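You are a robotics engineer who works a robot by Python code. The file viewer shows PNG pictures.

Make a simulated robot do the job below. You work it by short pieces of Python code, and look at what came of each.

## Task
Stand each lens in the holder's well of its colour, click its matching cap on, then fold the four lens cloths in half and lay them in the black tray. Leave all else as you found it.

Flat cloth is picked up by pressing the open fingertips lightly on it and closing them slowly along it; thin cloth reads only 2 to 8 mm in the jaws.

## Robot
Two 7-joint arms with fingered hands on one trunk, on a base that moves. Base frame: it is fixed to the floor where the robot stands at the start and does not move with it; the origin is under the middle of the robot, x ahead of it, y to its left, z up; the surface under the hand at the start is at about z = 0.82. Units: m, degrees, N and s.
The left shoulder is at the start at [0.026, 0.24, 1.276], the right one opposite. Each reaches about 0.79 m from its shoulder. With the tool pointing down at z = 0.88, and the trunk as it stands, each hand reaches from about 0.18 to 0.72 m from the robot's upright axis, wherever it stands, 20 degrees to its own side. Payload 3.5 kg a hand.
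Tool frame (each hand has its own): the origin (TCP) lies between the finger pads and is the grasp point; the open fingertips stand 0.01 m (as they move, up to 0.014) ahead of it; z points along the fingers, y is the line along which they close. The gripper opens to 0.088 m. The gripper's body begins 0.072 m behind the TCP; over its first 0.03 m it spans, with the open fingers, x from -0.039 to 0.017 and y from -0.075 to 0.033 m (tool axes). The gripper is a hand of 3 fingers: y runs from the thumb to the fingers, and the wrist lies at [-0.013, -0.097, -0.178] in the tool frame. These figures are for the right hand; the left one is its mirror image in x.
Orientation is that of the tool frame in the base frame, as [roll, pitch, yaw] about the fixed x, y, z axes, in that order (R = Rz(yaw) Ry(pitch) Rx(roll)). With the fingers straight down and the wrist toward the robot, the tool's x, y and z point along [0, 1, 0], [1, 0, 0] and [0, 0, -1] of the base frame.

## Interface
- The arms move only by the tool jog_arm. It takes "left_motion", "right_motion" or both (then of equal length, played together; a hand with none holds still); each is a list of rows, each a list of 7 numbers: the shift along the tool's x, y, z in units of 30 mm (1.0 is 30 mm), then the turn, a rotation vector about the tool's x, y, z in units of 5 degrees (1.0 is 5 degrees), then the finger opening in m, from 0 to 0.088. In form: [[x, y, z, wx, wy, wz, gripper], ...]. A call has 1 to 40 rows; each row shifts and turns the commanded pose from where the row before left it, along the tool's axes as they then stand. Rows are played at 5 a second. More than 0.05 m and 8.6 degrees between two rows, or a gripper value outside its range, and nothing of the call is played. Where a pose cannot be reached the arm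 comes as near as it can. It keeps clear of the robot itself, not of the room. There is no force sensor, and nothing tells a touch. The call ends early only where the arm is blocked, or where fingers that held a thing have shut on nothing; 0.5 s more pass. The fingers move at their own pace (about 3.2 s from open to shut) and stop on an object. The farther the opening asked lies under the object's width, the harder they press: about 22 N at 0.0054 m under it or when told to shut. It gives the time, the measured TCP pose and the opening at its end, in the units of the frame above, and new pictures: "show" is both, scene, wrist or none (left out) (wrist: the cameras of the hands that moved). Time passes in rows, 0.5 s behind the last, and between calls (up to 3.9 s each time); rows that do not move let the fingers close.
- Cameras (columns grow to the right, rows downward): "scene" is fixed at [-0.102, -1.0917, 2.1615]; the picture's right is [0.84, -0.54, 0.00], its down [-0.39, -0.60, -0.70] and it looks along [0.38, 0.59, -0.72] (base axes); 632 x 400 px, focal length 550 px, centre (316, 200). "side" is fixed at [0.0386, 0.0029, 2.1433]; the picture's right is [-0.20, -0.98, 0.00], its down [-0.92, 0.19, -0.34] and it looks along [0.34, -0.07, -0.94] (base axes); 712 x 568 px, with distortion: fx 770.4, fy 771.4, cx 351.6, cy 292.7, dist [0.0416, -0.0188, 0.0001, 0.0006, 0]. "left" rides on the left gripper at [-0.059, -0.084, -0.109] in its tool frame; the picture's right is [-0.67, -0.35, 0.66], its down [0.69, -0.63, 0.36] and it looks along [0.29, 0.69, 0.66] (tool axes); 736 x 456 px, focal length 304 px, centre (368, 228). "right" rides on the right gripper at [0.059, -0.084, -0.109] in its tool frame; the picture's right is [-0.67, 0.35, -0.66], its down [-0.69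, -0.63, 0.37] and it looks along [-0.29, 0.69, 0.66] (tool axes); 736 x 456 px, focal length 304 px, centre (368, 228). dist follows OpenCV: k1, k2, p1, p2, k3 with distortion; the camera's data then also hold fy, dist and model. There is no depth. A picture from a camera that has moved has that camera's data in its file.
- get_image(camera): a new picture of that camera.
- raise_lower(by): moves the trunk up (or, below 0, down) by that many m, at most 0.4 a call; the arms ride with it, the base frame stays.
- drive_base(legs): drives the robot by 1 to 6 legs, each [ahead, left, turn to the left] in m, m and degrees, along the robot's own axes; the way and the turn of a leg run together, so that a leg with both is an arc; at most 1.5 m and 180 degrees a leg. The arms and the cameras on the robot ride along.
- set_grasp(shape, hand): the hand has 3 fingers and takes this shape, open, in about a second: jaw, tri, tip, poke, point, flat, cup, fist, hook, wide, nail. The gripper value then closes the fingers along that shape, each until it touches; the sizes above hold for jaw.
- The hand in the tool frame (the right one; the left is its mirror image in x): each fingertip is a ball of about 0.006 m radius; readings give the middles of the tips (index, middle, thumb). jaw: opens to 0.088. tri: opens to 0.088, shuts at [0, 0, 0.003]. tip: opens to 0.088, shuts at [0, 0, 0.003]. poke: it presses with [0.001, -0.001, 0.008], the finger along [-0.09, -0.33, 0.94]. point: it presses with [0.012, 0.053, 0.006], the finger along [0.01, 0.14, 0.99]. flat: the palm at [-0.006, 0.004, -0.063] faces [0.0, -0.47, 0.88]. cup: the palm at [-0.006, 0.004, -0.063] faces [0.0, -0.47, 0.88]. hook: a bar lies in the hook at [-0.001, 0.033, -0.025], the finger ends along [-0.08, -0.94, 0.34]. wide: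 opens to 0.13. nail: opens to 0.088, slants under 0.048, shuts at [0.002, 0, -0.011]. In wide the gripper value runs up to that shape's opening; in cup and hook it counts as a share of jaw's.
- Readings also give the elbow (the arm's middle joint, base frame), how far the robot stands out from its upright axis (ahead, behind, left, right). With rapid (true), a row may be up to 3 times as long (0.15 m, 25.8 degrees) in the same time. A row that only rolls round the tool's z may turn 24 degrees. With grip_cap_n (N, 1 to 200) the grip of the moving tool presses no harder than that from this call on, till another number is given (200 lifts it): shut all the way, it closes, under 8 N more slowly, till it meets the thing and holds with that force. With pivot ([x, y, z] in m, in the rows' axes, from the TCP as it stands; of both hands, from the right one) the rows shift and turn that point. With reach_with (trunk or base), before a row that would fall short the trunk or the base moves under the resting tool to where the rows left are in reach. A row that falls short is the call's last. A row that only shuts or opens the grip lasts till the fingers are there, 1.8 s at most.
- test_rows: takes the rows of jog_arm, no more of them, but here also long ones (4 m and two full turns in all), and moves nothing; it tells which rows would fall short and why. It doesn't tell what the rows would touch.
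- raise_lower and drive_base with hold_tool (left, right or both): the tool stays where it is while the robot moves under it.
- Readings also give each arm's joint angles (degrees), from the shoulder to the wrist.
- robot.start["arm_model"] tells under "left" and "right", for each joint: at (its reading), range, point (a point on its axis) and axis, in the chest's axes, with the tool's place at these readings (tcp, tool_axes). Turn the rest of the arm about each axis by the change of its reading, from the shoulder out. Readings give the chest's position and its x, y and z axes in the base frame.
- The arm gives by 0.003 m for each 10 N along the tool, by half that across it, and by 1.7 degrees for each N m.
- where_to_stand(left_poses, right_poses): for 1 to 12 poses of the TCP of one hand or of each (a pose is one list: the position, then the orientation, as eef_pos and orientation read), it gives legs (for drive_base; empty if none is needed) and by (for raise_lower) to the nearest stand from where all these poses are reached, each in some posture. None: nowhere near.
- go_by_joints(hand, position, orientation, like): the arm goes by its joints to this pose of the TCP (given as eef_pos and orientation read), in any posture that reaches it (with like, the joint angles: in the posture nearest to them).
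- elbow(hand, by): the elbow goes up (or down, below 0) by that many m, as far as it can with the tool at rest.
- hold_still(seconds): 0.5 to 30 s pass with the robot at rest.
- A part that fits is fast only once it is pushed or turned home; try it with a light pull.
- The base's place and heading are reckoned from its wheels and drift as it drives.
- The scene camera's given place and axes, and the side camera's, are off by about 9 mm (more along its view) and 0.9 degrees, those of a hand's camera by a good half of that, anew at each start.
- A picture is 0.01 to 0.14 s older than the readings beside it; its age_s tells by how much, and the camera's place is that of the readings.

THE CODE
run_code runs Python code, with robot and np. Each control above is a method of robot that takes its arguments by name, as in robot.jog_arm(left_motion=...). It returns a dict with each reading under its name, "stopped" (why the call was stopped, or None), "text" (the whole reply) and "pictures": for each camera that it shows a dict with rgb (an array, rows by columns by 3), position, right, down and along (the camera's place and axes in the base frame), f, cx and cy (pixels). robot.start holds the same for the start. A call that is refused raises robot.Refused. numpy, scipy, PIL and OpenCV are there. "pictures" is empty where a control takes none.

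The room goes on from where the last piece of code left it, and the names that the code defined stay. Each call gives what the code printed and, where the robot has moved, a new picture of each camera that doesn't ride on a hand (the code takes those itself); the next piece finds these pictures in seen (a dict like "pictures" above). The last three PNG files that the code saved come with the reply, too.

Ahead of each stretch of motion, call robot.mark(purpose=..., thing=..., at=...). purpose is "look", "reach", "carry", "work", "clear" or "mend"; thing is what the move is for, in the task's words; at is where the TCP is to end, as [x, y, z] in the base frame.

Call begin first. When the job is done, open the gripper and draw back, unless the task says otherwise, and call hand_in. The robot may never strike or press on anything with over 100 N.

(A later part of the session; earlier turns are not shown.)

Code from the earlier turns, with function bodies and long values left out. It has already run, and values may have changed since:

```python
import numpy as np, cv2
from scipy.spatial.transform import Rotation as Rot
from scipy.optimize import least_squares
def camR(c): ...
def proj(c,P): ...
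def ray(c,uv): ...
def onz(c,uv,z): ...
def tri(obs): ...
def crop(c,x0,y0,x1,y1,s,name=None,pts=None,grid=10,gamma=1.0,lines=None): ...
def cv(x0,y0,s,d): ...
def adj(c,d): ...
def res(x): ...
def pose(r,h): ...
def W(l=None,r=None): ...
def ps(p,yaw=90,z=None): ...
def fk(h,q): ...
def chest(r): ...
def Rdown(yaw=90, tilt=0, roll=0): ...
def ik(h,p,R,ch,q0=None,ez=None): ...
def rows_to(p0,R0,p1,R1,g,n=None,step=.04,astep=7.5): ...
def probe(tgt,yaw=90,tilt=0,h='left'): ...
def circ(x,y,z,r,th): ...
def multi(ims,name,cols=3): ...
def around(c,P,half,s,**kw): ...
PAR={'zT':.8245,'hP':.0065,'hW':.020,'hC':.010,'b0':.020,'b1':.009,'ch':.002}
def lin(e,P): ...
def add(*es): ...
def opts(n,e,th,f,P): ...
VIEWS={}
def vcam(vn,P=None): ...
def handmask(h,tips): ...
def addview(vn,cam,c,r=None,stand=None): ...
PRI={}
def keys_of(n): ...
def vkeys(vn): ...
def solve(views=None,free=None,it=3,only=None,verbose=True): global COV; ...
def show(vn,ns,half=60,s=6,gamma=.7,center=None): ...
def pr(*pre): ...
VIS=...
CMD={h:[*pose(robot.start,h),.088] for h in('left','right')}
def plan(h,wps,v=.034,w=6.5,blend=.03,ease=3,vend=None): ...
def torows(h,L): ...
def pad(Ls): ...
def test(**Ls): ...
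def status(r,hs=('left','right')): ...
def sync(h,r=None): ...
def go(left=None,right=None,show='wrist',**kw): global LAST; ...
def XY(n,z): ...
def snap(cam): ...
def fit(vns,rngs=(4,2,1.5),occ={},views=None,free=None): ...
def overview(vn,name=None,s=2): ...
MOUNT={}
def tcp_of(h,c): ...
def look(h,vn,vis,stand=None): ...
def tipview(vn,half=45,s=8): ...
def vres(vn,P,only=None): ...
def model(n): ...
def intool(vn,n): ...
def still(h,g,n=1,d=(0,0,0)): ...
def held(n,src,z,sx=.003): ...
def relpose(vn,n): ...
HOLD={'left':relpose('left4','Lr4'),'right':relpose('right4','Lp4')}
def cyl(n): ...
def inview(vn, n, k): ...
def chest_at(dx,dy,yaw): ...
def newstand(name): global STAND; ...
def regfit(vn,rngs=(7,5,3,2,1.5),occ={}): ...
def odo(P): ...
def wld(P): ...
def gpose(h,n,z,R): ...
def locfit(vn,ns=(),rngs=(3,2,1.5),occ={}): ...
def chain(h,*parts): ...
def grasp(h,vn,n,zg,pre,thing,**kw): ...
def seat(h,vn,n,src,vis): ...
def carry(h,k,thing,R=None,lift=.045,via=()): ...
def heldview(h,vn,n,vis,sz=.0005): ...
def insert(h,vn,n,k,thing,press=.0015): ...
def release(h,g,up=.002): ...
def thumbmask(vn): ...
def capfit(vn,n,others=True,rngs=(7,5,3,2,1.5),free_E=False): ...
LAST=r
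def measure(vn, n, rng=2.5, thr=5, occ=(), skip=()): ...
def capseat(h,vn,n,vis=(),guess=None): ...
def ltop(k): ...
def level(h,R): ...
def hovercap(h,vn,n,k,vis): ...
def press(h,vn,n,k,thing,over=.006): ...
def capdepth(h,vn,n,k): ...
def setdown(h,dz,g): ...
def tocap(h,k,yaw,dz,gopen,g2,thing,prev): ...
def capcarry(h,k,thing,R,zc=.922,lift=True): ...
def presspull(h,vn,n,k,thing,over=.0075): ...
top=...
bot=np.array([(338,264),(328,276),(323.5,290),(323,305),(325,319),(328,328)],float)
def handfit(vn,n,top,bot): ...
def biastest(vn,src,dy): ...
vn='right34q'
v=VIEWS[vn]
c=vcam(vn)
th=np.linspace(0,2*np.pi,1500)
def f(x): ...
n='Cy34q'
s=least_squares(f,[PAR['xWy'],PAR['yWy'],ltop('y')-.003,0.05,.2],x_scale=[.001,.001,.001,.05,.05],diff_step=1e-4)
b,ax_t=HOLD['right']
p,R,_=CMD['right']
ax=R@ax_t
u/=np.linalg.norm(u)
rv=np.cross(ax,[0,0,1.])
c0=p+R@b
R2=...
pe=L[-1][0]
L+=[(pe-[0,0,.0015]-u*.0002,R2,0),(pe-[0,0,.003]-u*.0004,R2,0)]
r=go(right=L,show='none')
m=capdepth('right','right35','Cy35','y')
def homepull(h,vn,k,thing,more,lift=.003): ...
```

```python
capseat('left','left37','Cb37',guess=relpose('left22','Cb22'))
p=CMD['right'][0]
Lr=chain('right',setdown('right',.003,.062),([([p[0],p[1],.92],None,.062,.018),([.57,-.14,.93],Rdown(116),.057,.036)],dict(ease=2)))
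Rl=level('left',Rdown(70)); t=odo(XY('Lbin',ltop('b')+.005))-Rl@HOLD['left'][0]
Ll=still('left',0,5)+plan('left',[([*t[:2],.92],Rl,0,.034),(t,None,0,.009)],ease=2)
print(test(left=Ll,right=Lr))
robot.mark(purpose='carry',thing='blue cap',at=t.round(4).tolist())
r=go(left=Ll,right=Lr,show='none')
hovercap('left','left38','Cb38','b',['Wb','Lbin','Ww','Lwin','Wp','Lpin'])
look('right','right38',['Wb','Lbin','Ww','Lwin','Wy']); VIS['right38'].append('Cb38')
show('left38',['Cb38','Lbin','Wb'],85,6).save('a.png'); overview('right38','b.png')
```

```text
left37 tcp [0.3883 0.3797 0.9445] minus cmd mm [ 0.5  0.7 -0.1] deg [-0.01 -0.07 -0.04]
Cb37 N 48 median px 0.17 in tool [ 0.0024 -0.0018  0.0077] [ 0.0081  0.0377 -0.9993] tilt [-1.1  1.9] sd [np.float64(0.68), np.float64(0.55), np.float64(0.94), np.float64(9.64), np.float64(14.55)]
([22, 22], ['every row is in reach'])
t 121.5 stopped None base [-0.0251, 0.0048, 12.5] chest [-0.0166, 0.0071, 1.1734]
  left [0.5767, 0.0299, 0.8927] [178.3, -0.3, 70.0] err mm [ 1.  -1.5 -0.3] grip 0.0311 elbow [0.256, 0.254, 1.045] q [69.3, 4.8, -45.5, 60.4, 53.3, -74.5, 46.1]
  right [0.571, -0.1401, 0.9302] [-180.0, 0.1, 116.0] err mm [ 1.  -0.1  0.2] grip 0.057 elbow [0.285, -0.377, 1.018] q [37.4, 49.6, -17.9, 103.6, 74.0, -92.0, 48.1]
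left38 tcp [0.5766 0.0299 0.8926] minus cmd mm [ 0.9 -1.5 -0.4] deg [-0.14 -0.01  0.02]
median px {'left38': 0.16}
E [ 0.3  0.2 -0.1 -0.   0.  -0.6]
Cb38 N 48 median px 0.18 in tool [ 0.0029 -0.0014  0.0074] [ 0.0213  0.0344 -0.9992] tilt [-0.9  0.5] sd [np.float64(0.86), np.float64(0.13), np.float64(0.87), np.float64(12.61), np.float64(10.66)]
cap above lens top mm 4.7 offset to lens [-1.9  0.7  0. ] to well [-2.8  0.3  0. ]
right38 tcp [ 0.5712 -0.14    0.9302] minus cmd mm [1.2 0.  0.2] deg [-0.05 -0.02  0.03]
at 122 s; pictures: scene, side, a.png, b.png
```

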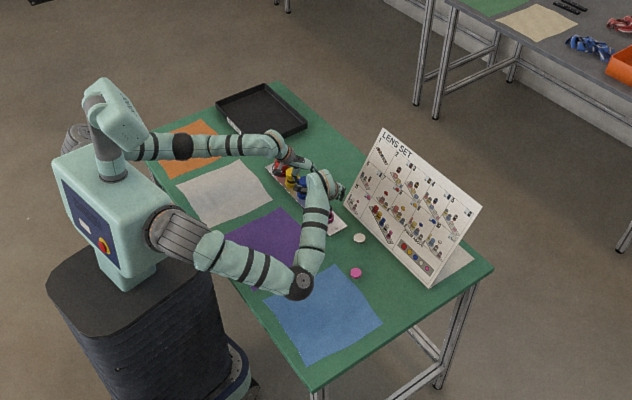

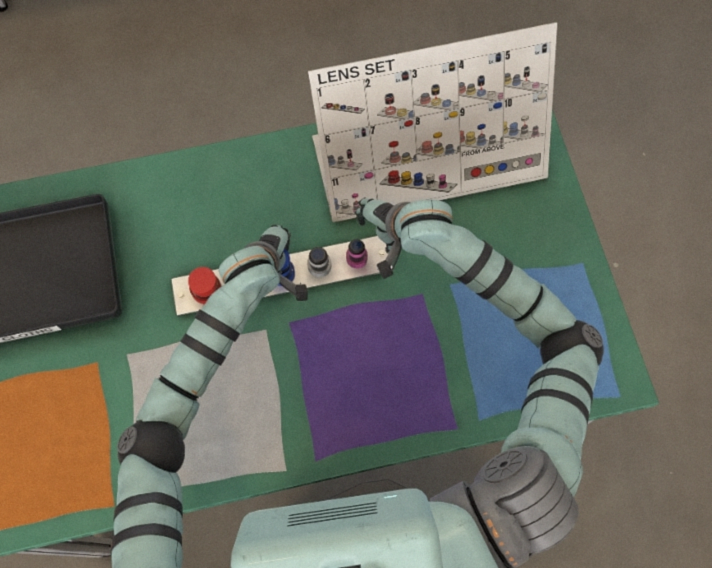

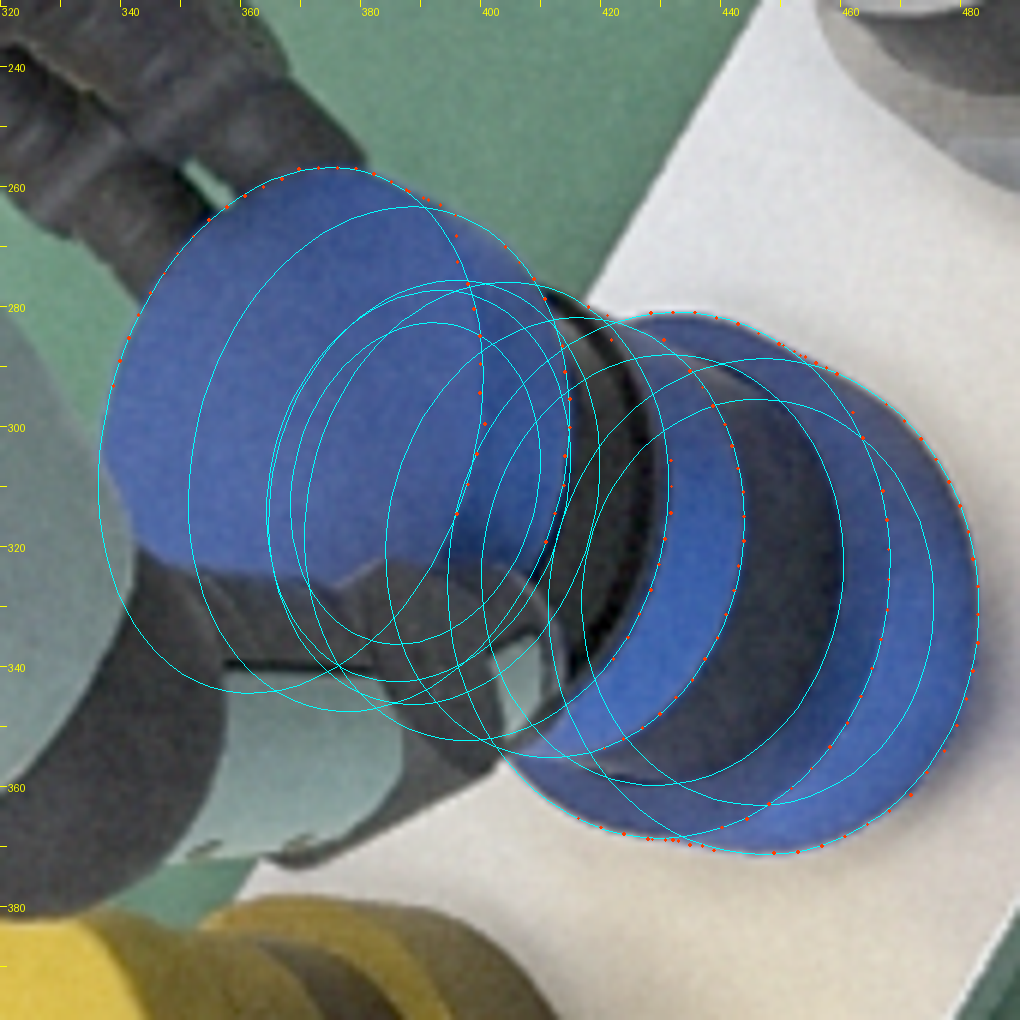

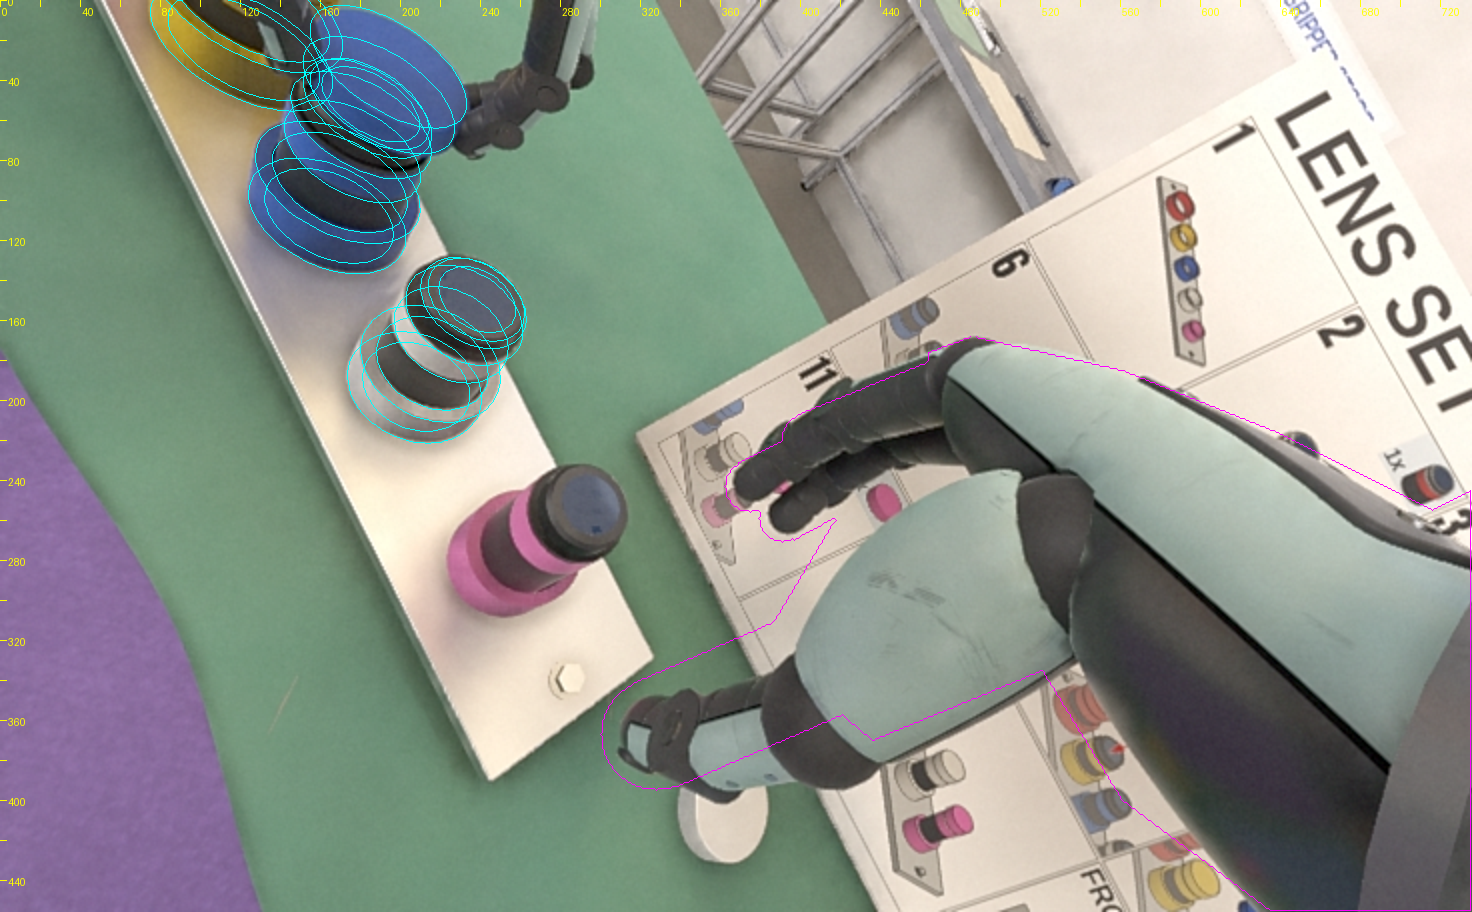

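```python
def twoview(va,vb,n,k,others):
    """va: the holding hand's view, vb: the other hand's"""
    A,B=VIEWS[va],VIEWS[vb]; m='L'+k+'in'; PRI['z'+n]=(PAR['z'+n],.005)
    free=[a+n for a in 'xyzab']+[a+o for o in [m]+others if o[0]=='L' for a in 'xy']+[f'E{v}{i}' for v in(va,vb) for i in range(6)]
    for rng in(3,2,1.5,1.5):
        for vn in(va,vb):
            for o in ['W'+k,m]+others:
                if vn==vb or o in VIS[va]: measure(vn,o,rng,occ=[cyl(n)])
        keep=A['mask']; A['mask']=A['mask_thumb']; measure(va,n,rng,thr=3.5); A['mask']=keep
        measure(vb,n,rng,thr=3.5)
        solve(views=[va,vb],free=free,it=2,verbose=(rng==1.5))
    h=A['cam']; HOLD[h]=relpose(va,n)
    print('in tool',HOLD[h],'tilt',np.degrees([PAR['a'+n],PAR['b'+n]]).round(1),'sd',[round(COV[a+n]*1000,2) for a in 'xyz'])
    print('cap above lens top mm',round((PAR['z'+n]-ltop(k))*1000,1),'offset to lens',((XY(m,0)-XY(n,0))*1000).round(1),'to well',((XY('W'+k,0)-XY(n,0))*1000).round(1))
    multi([show(va,[n,m],65,6),show(vb,[n,m],65,6)],'a.png',2)
twoview('left38','right38','Cb38','b',['Ww','Lwin','Wp','Lpin'])
```

```text
median px {'left38': 0.16, 'right38': 0.16}
median px {'left38': 0.17, 'right38': 0.16}
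in tool (array([ 0.0036, -0.0002,  0.0089]), array([-0.0014,  0.0245, -0.9997])) tilt [ 0.1 -0.5] sd [np.float64(0.13), np.float64(0.1), np.float64(0.13)]
cap above lens top mm 2.9 offset to lens [-3.6  0.6  0. ] to well [-4.4 -0.   0. ]
at 122 s; pictures: a.png
```

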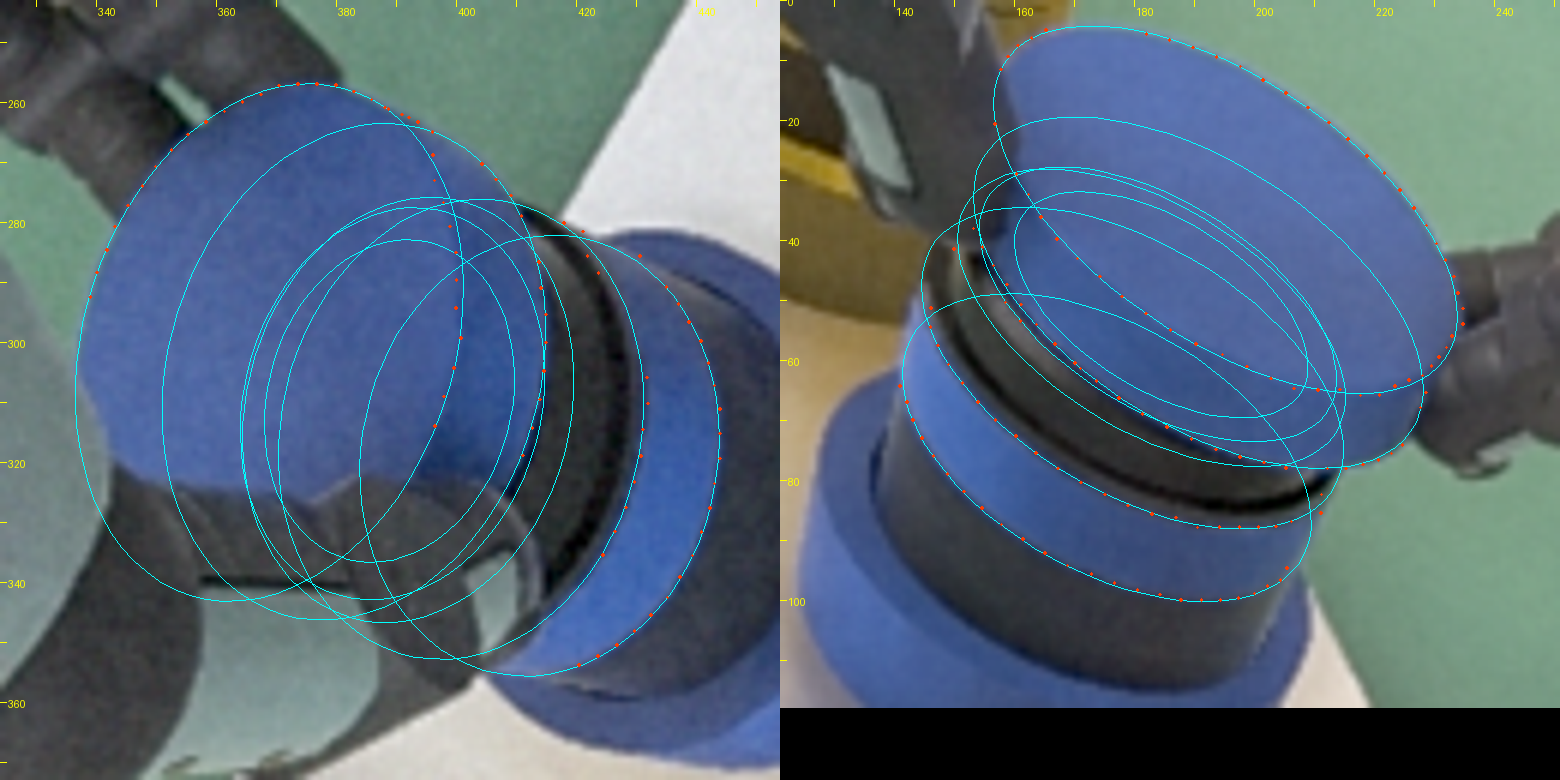

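```python
def slideon(h,n,k,depth=.0075):
    p,R,_=CMD[h]; tgt=(4*XY('L'+k+'in',0)+XY('W'+k,0))/5+[0,0,ltop(k)-depth]
    d=odo(tgt)-odo(XY(n,PAR['z'+n])); b=HOLD[h][0]
    R2=Rot.from_rotvec([-.6*PAR['a'+n],-.6*PAR['b'+n],0]).as_matrix()@R; p2=p+R@b-R2@b
    a=p2+[d[0],d[1],-.0005]
    return chain(h,[((p+a)/2,R2,0),(a,R2,0),(a-[0,0,.0005],R2,0)],([(p2+d,None,0,.002)],dict(ease=1)))
Ll=slideon('left','Cb38','b')
RR=Rdown(100); g=gpose('right','Cw',PAR['zT']+.0105,RR)
Lr=plan('right',[(g+[-.012,.01,.055],RR,.055,.025),(g+[0,0,.035],RR,.055,.015),(g+[0,0,.02],RR,.055,.012)],ease=2)
print(test(left=Ll,right=Lr))
robot.mark(purpose='carry',thing='blue cap',at=Ll[-1][0].round(4).tolist())
r=go(left=Ll,right=Lr,show='none')
m=capdepth('left','left39','Cb39','b')
multi([crop(VIEWS['left39']['c'],318,235,478,385,5,gamma=.7),show('left39',['Cb39',m],78,5)],'a.png',2)
look('right','right39',['Cw']); locfit('right39',['Cw']); print(intool('right39','Cw')); overview('right39','b.png')
```

```text
([9, 9], ['every row is in reach'])
t 123.8 stopped None base [-0.0251, 0.0048, 12.5] chest [-0.0172, 0.0067, 1.1735]
  left [0.5731, 0.0304, 0.884] [178.2, -0.3, 70.0] err mm [ 1.  -1.5  1.4] grip 0.0314 elbow [0.254, 0.256, 1.04] q [68.2, 4.9, -46.0, 61.0, 52.3, -73.7, 46.2]
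  right [0.6139, -0.2271, 0.8496] [179.9, 0.0, 100.2] err mm [0.4 0.5 0.2] grip 0.0551 elbow [0.262, -0.384, 0.998] q [31.1, 48.3, -15.8, 88.5, 60.3, -76.9, 44.6]
left39 tcp [0.573  0.0304 0.8839] minus cmd mm [ 0.9 -1.5  1.3] deg [-0.1  -0.32 -0.  ]
median px {'left39': 0.16}
E [ 0.2  0.3  0.2 -0.  -0.2 -0. ]
Cb39 N 46 median px 0.31 in tool [ 0.0008 -0.005   0.0033] [ 0.0297  0.0509 -0.9983] tilt [-1.   1.5] sd [np.float64(1.0), np.float64(0.14), np.float64(1.02), np.float64(13.21), np.float64(12.12)]
cap depth on neck mm 6.14 lens above floor 1.51 cap z rel -4.63 off [0.  0.1 0. ] tilt [-0.6 -0.6]
right39 tcp [ 0.614  -0.2271  0.8496] minus cmd mm [0.5 0.5 0.2] deg [ 0.1  -0.09  0.18]
median px {'right39': 0.12}
E [-0.  -0.   0.1 -0.  -0.1  0. ]
(array([-0.0022, -0.0005,  0.0308]), array([ 0.6139, -0.2294,  0.8188]))
at 124 s; pictures: scene, side, a.png, b.png
```

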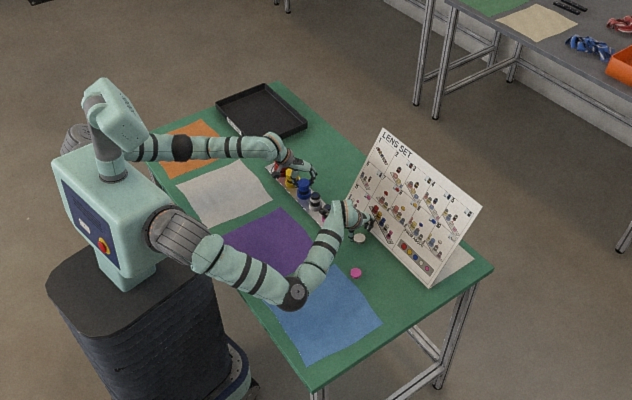

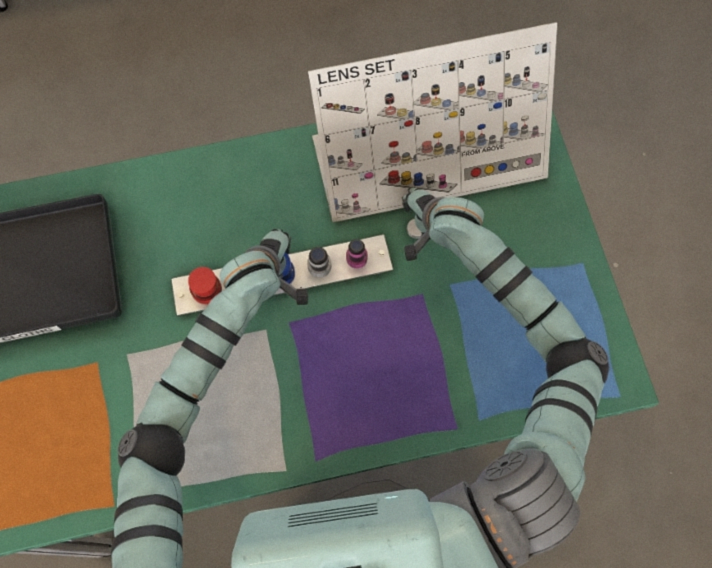

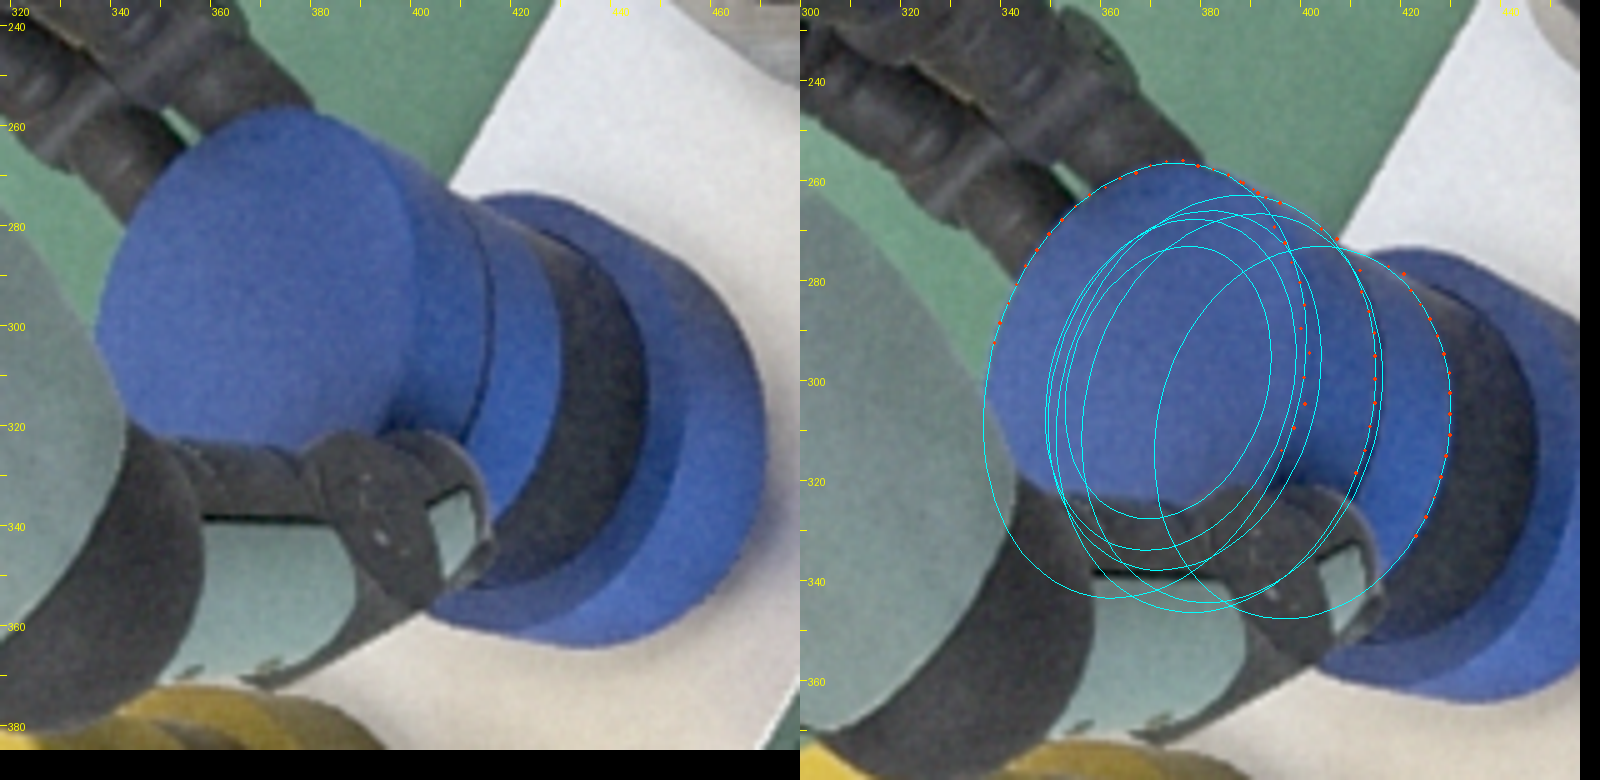

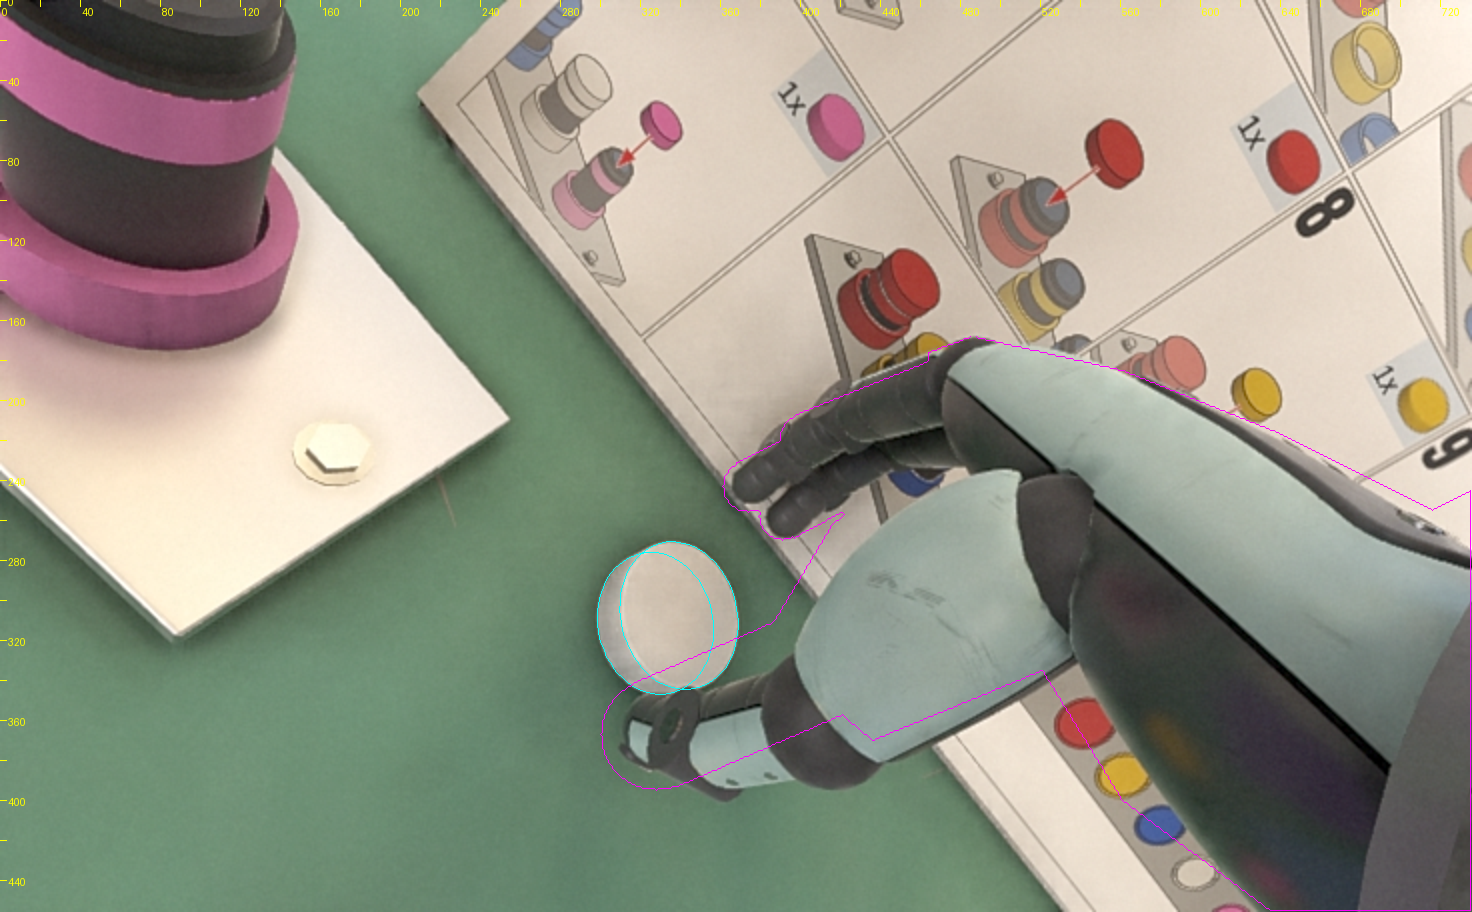

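```python
homepull('left','left40','b','blue cap',.0075,.0025)
```

```text
t 124.9 stopped None base [-0.0251, 0.0048, 12.5] chest [-0.0191, 0.0067, 1.1736]
  left [0.5728, 0.0299, 0.8817] [178.4, -0.3, 70.0] err mm [ 0.7 -2.   6.6] grip 0.03 elbow [0.254, 0.254, 1.04] q [68.3, 4.5, -46.1, 59.8, 52.3, -73.1, 45.6]
left40p tcp [0.5726 0.0299 0.8816] minus cmd mm [ 0.5 -2.   6.5] deg [-0.   -0.19 -0.02]
median px {'left40p': 0.13}
E [ 0.3  0.1  0.2 -0.  -0.2 -0. ]
Cbleft40p N 42 median px 0.28 in tool [ 0.0031 -0.0009  0.0064] [ 0.0161  0.0313 -0.9994] tilt [-0.6  0.3] sd [np.float64(1.35), np.float64(0.18), np.float64(1.32), np.float64(14.0), np.float64(13.08)]
cap depth on neck mm 7.53 lens above floor 1.85 cap z rel -5.68 off [-0.1 -0.2  0. ] tilt [-0.6 -0. ]
t 126.7 stopped None base [-0.0251, 0.0048, 12.5] chest [-0.0165, 0.0067, 1.1734]
  left [0.5724, 0.0319, 0.8845] [178.6, -0.3, 70.0] err mm [ 0.3  0.  -0.7] grip 0.03 elbow [0.253, 0.257, 1.039] q [68.1, 5.1, -45.7, 61.4, 52.7, -74.6, 46.2]
left40q tcp [0.5722 0.0319 0.8845] minus cmd mm [ 0.2  0.1 -0.7] deg [0.1  0.04 0.01]
median px {'left40q': 0.17}
E [ 0.4 -0.5  0.2 -0.2 -0.2 -0. ]
Cbleft40q N 46 median px 0.23 in tool [ 0.0039 -0.0003  0.0092] [ 0.0477  0.0152 -0.9987] tilt [-2.5  0.3] sd [np.float64(1.06), np.float64(0.16), np.float64(1.05), np.float64(13.01), np.float64(11.96)]
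cap depth on neck mm 7.63 lens above floor 2.74 cap z rel -4.88 off [-0.2  1.5  0. ] tilt [-3.2  0.2]
at 127 s; pictures: scene, side, a.png
```

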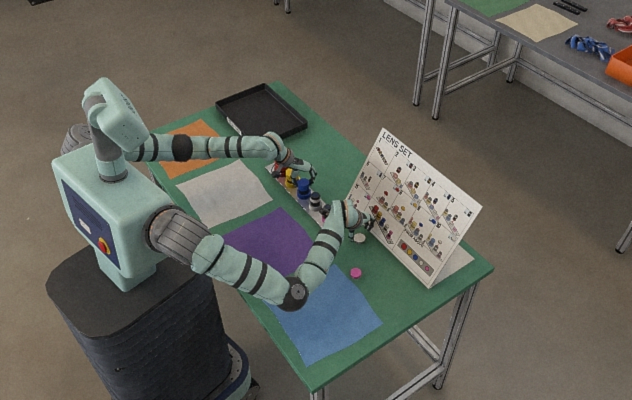

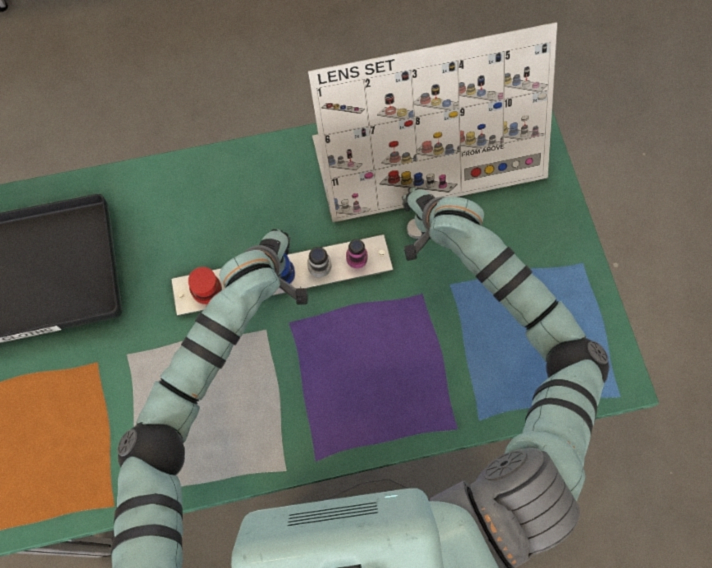

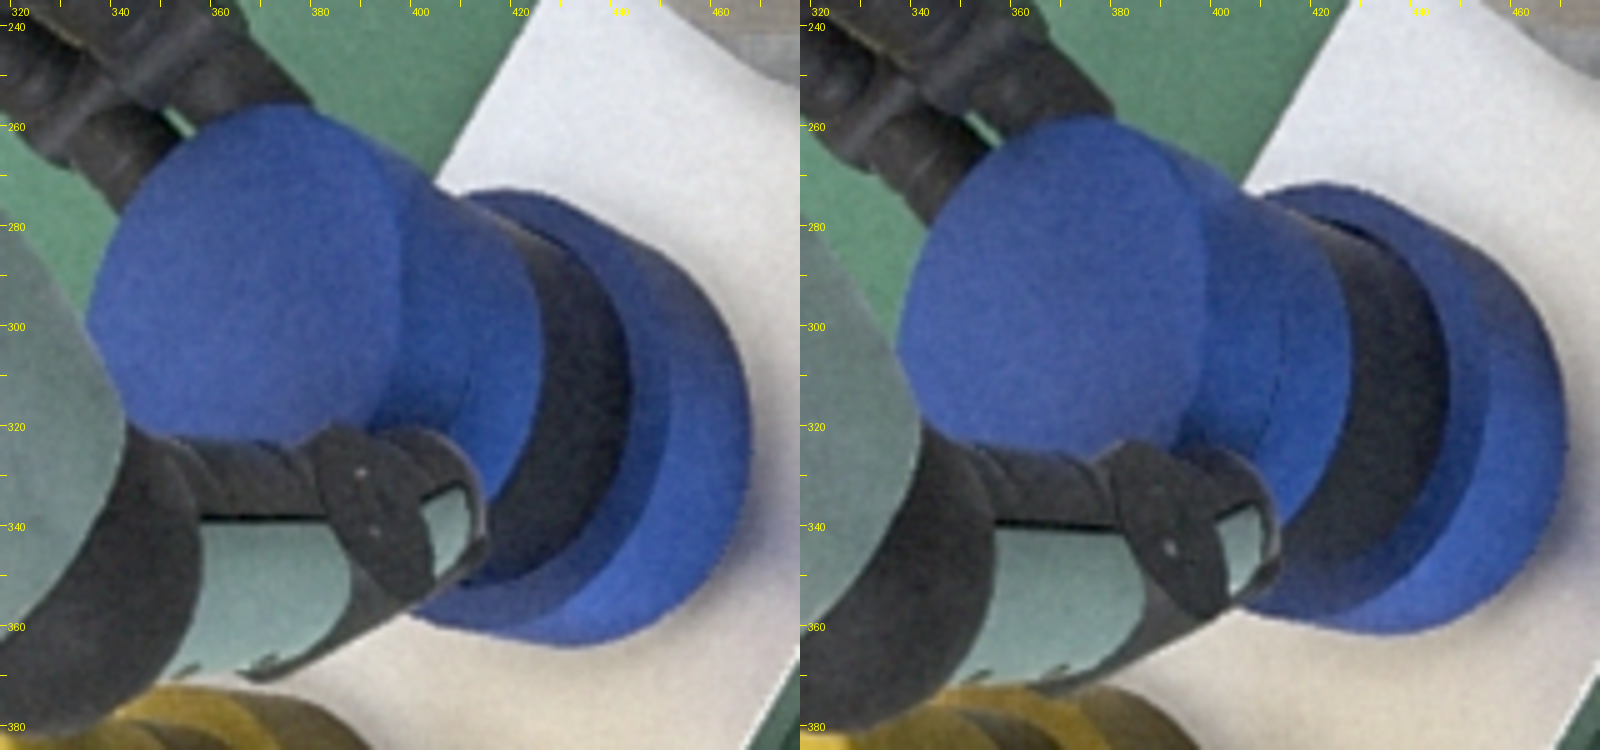

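```python
def camat(h,p,R):
    M=R@MOUNT[h][1]; return {'position':p+R@MOUNT[h][0],'right':M[:,0],'down':M[:,1],'along':M[:,2],'f':303.5,'cx':368,'cy':228}
for p_,yaw in (([.56,.10,.93],45),([.56,.10,.93],35),([.55,.12,.94],30),([.54,.08,.94],35)):
    c=camat('left',np.array(p_),Rdown(yaw)); q,e,el=ik('left',np.array(p_),Rdown(yaw),chest(LAST),LAST['left_joint angles'])
    print(p_,yaw,c['position'],proj(c,[XY('Ww',.895),XY('Wp',.90)]).round(0).tolist(),q.round(0),round(e,1))
for k,yaw in(('w',106),('p',102)): print(camat('right',XY('W'+k,.895),Rdown(yaw))['position'])
```

```text
[0.56, 0.1, 0.93] 45 [0.4595 0.1182 1.0391] [[433.0, 107.0], [443.0, 30.0]] [ 67.  15. -36.  67.  79. -82.  11.] 0.0
[0.56, 0.1, 0.93] 35 [0.4642 0.1353 1.0391] [[405.0, 121.0], [405.0, 56.0]] [ 68.  13. -32.  61.  85. -86.  -2.] 0.0
[0.55, 0.12, 0.94] 30 [0.4576 0.1636 1.0491] [[390.0, 124.0], [386.0, 69.0]] [ 67.  15. -30.  63.  90. -91.  -6.] 0.0
[0.54, 0.08, 0.94] 35 [0.4442 0.1153 1.0491] [[391.0, 158.0], [392.0, 92.0]] [ 67.  14. -35.  69.  85. -87.   5.] 0.0
[ 0.4775 -0.0041  1.0044]
[ 0.4812 -0.0673  1.0044]
at 127 s; pictures: none, as the robot has not moved
```

```python
p,R,_=CMD['left']; q=p+[.0003,-.0013,-.004]
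Ll=chain('left',[((p+q)/2,R,0),(q,R,0),(q,R,.058),(q,R,.058)],([([p[0],p[1],.925],None,.058,.018),([.55,.12,.94],Rdown(38),.058,.03)],dict(ease=2)))
t=intool('right39','Cw')[0]; v=VIEWS['right39']; p,R,_=CMD['right']; d=v['R']@(t-[-.0018,0,.0105]); g=p+d
Lr=chain('right',([(p+[d[0],d[1],d[2]*.3],None,None,.008),(g,None,.049,.01)],dict(ease=1.5)))
Lr=Lr+[(g,R,0.)]*2
print(test(left=Ll,right=Lr))
robot.mark(purpose='reach',thing='white cap',at=g.round(4).tolist())
r=go(left=Ll,right=Lr,show='none'); print(r['right_fingertips'])
capseat('right','right41','Cw41')
show('right41',['Cw41'],60,7).save('a.png')
look('left','left41',['Wb','Ww','Lwin','Wp','Lpin']); locfit('left41',['Lwin','Lpin']); overview('left41','b.png')
```

```text
([14, 14], ['every row is in reach'])
t 129.9 stopped None base [-0.0251, 0.0048, 12.5] chest [-0.0169, 0.0075, 1.1734]
  left [0.5503, 0.1199, 0.9399] [-179.9, 0.1, 37.8] err mm [ 0.3 -0.1 -0.1] grip 0.0577 elbow [0.249, 0.333, 1.055] q [67.2, 19.1, -35.7, 68.6, 87.8, -85.6, 4.4]
  right [0.614, -0.2277, 0.8299] [179.7, 0.0, 100.1] err mm [0.9 0.4 0.8] grip 0.0259 elbow [0.258, -0.381, 0.991] q [30.0, 47.0, -16.4, 86.5, 57.9, -73.4, 42.8]
[[0.0057, 0.0188, 0.0047], [-0.0108, 0.0192, 0.0029], [0.001, -0.0212, 0.002]]
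right41 tcp [ 0.6141 -0.2277  0.8299] minus cmd mm [1.  0.4 0.8] deg [ 0.14 -0.28  0.14]
Cw41 N 54 median px 0.15 in tool [-0.0015 -0.0014  0.0086] [ 0.0195  0.05   -0.9986] tilt [-1.5  2.3] sd [np.float64(0.71), np.float64(0.23), np.float64(0.76), np.float64(9.97), np.float64(10.86)]
left41 tcp [0.5498 0.1203 0.9397] minus cmd mm [-0.2  0.3 -0.3] deg [-0.    0.16 -0.16]
median px {'left41': 0.19}
E [ 0.8 -0.2  0.9 -0.6 -0.7 -0.1]
at 130 s; pictures: scene, side, a.png, b.png
```

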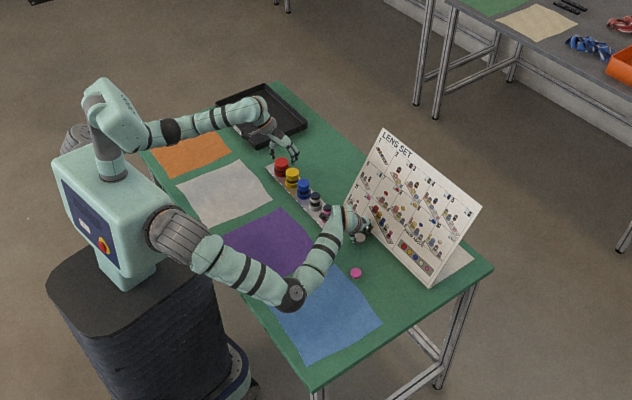

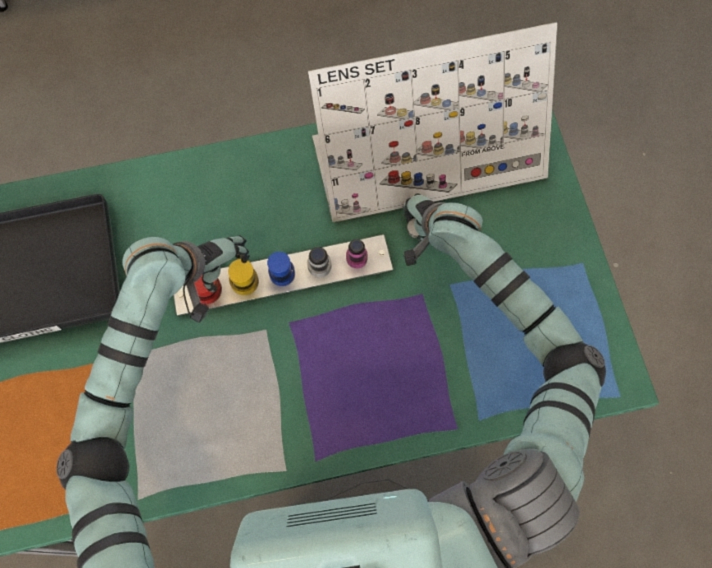

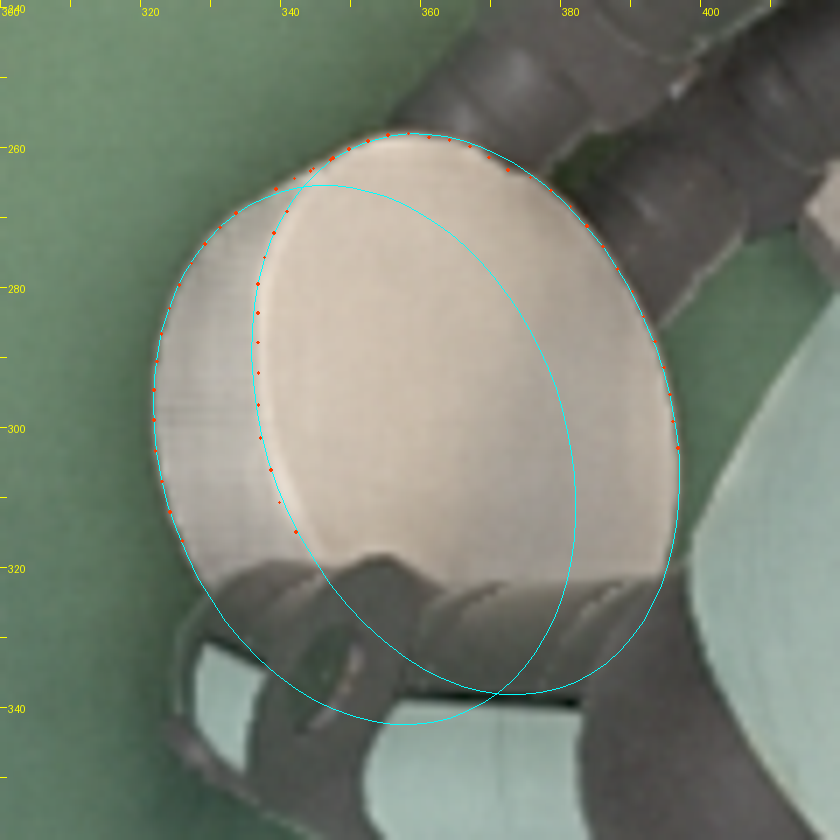

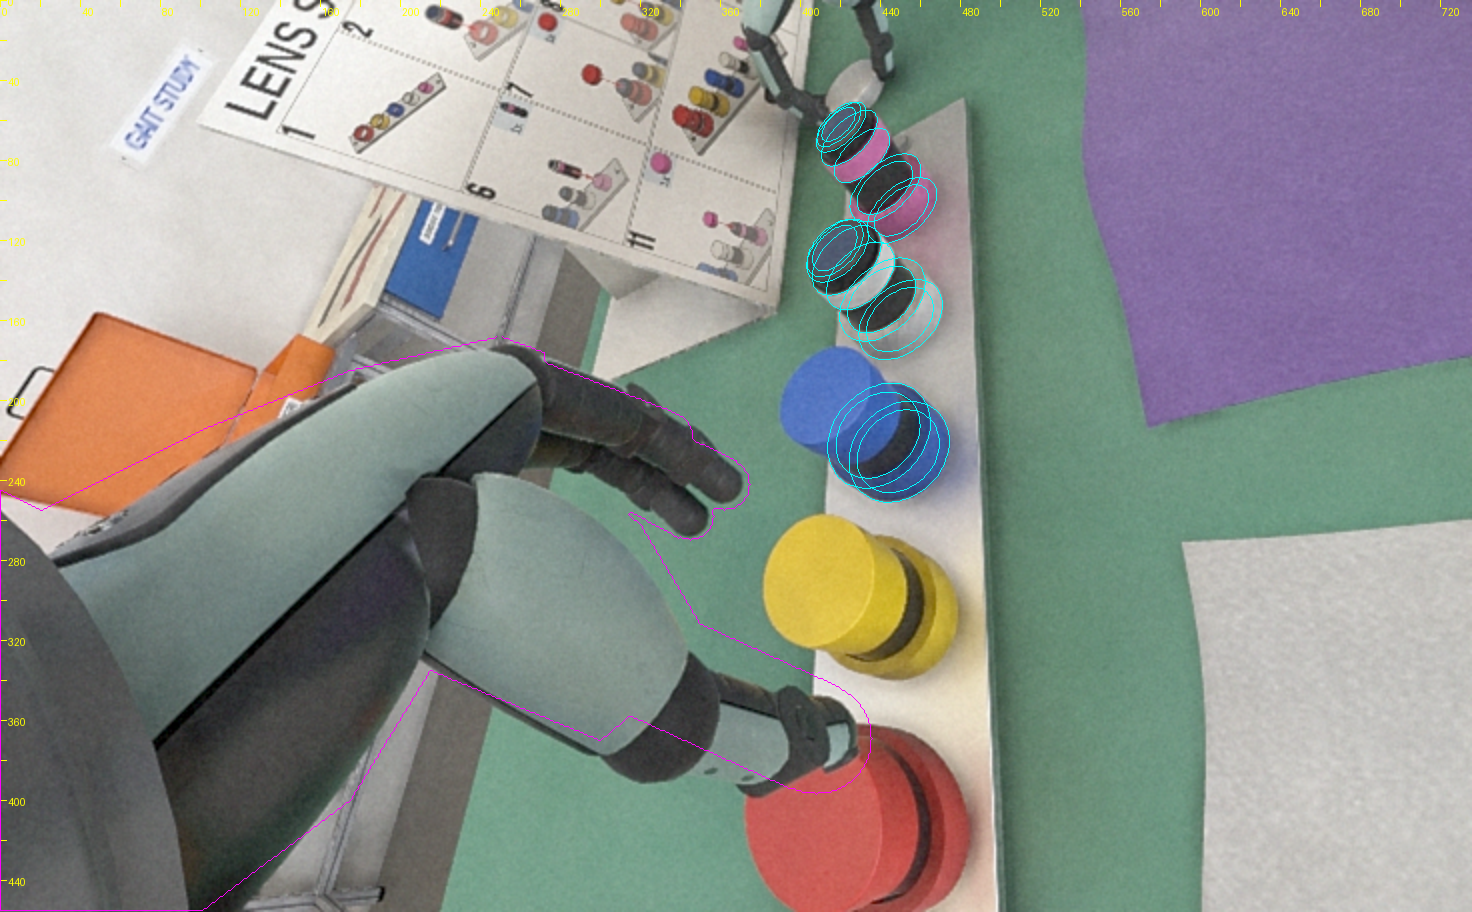

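```python
HOLD['right']=(HOLD['right'][0]+[-.0005,.0007,.001],HOLD['right'][1])
r=capcarry('right','w','white cap',Rdown(106),zc=.925)
hovercap('right','right42','Cw42','w',['Ww','Lwin','Wb'])
look('left','left42',['Ww','Lwin','Wb'])
twoview('right42','left42','Cw42','w',['Wb'])
```

```text
([13], ['every row is in reach'])
t 132.7 stopped None base [-0.0251, 0.0048, 12.5] chest [-0.0169, 0.008, 1.1745]
  right [0.5754, -0.0339, 0.8991] [177.8, -1.2, 106.1] err mm [0.3 1.1 0. ] grip 0.0252 elbow [0.307, -0.294, 0.988] q [43.7, 33.7, -27.9, 98.5, 54.8, -95.8, 67.3]
right42 tcp [ 0.5754 -0.034   0.8993] minus cmd mm [0.2 1.  0.2] deg [0.31 0.2  0.05]
median px {'right42': 0.13}
E [ 0.3 -0.3  0.4  0.1 -0.2 -0.3]
Cw42 N 53 median px 0.17 in tool [-0.0024 -0.001   0.0091] [ 0.0252  0.0425 -0.9988] tilt [-0.3  0.2] sd [np.float64(0.73), np.float64(0.15), np.float64(0.74), np.float64(10.63), np.float64(10.44)]
cap above lens top mm 6.0 offset to lens [-0.4  0.3  0. ] to well [-0.4  0.2  0. ]
left42 tcp [0.5499 0.1207 0.9395] minus cmd mm [-0.1  0.7 -0.5] deg [ 0.03  0.2  -0.06]
median px {'right42': 0.15, 'left42': 0.2}
median px {'right42': 0.15, 'left42': 0.2}
in tool (array([-0.0028, -0.0004,  0.0099]), array([ 0.0375,  0.0374, -0.9986])) tilt [-0.8 -0.3] sd [np.float64(0.18), np.float64(0.12), np.float64(0.19)]
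cap above lens top mm 5.2 offset to lens [-1.2  0.4  0. ] to well [-1.1  0.4  0. ]
at 133 s; pictures: scene, side, a.png
```

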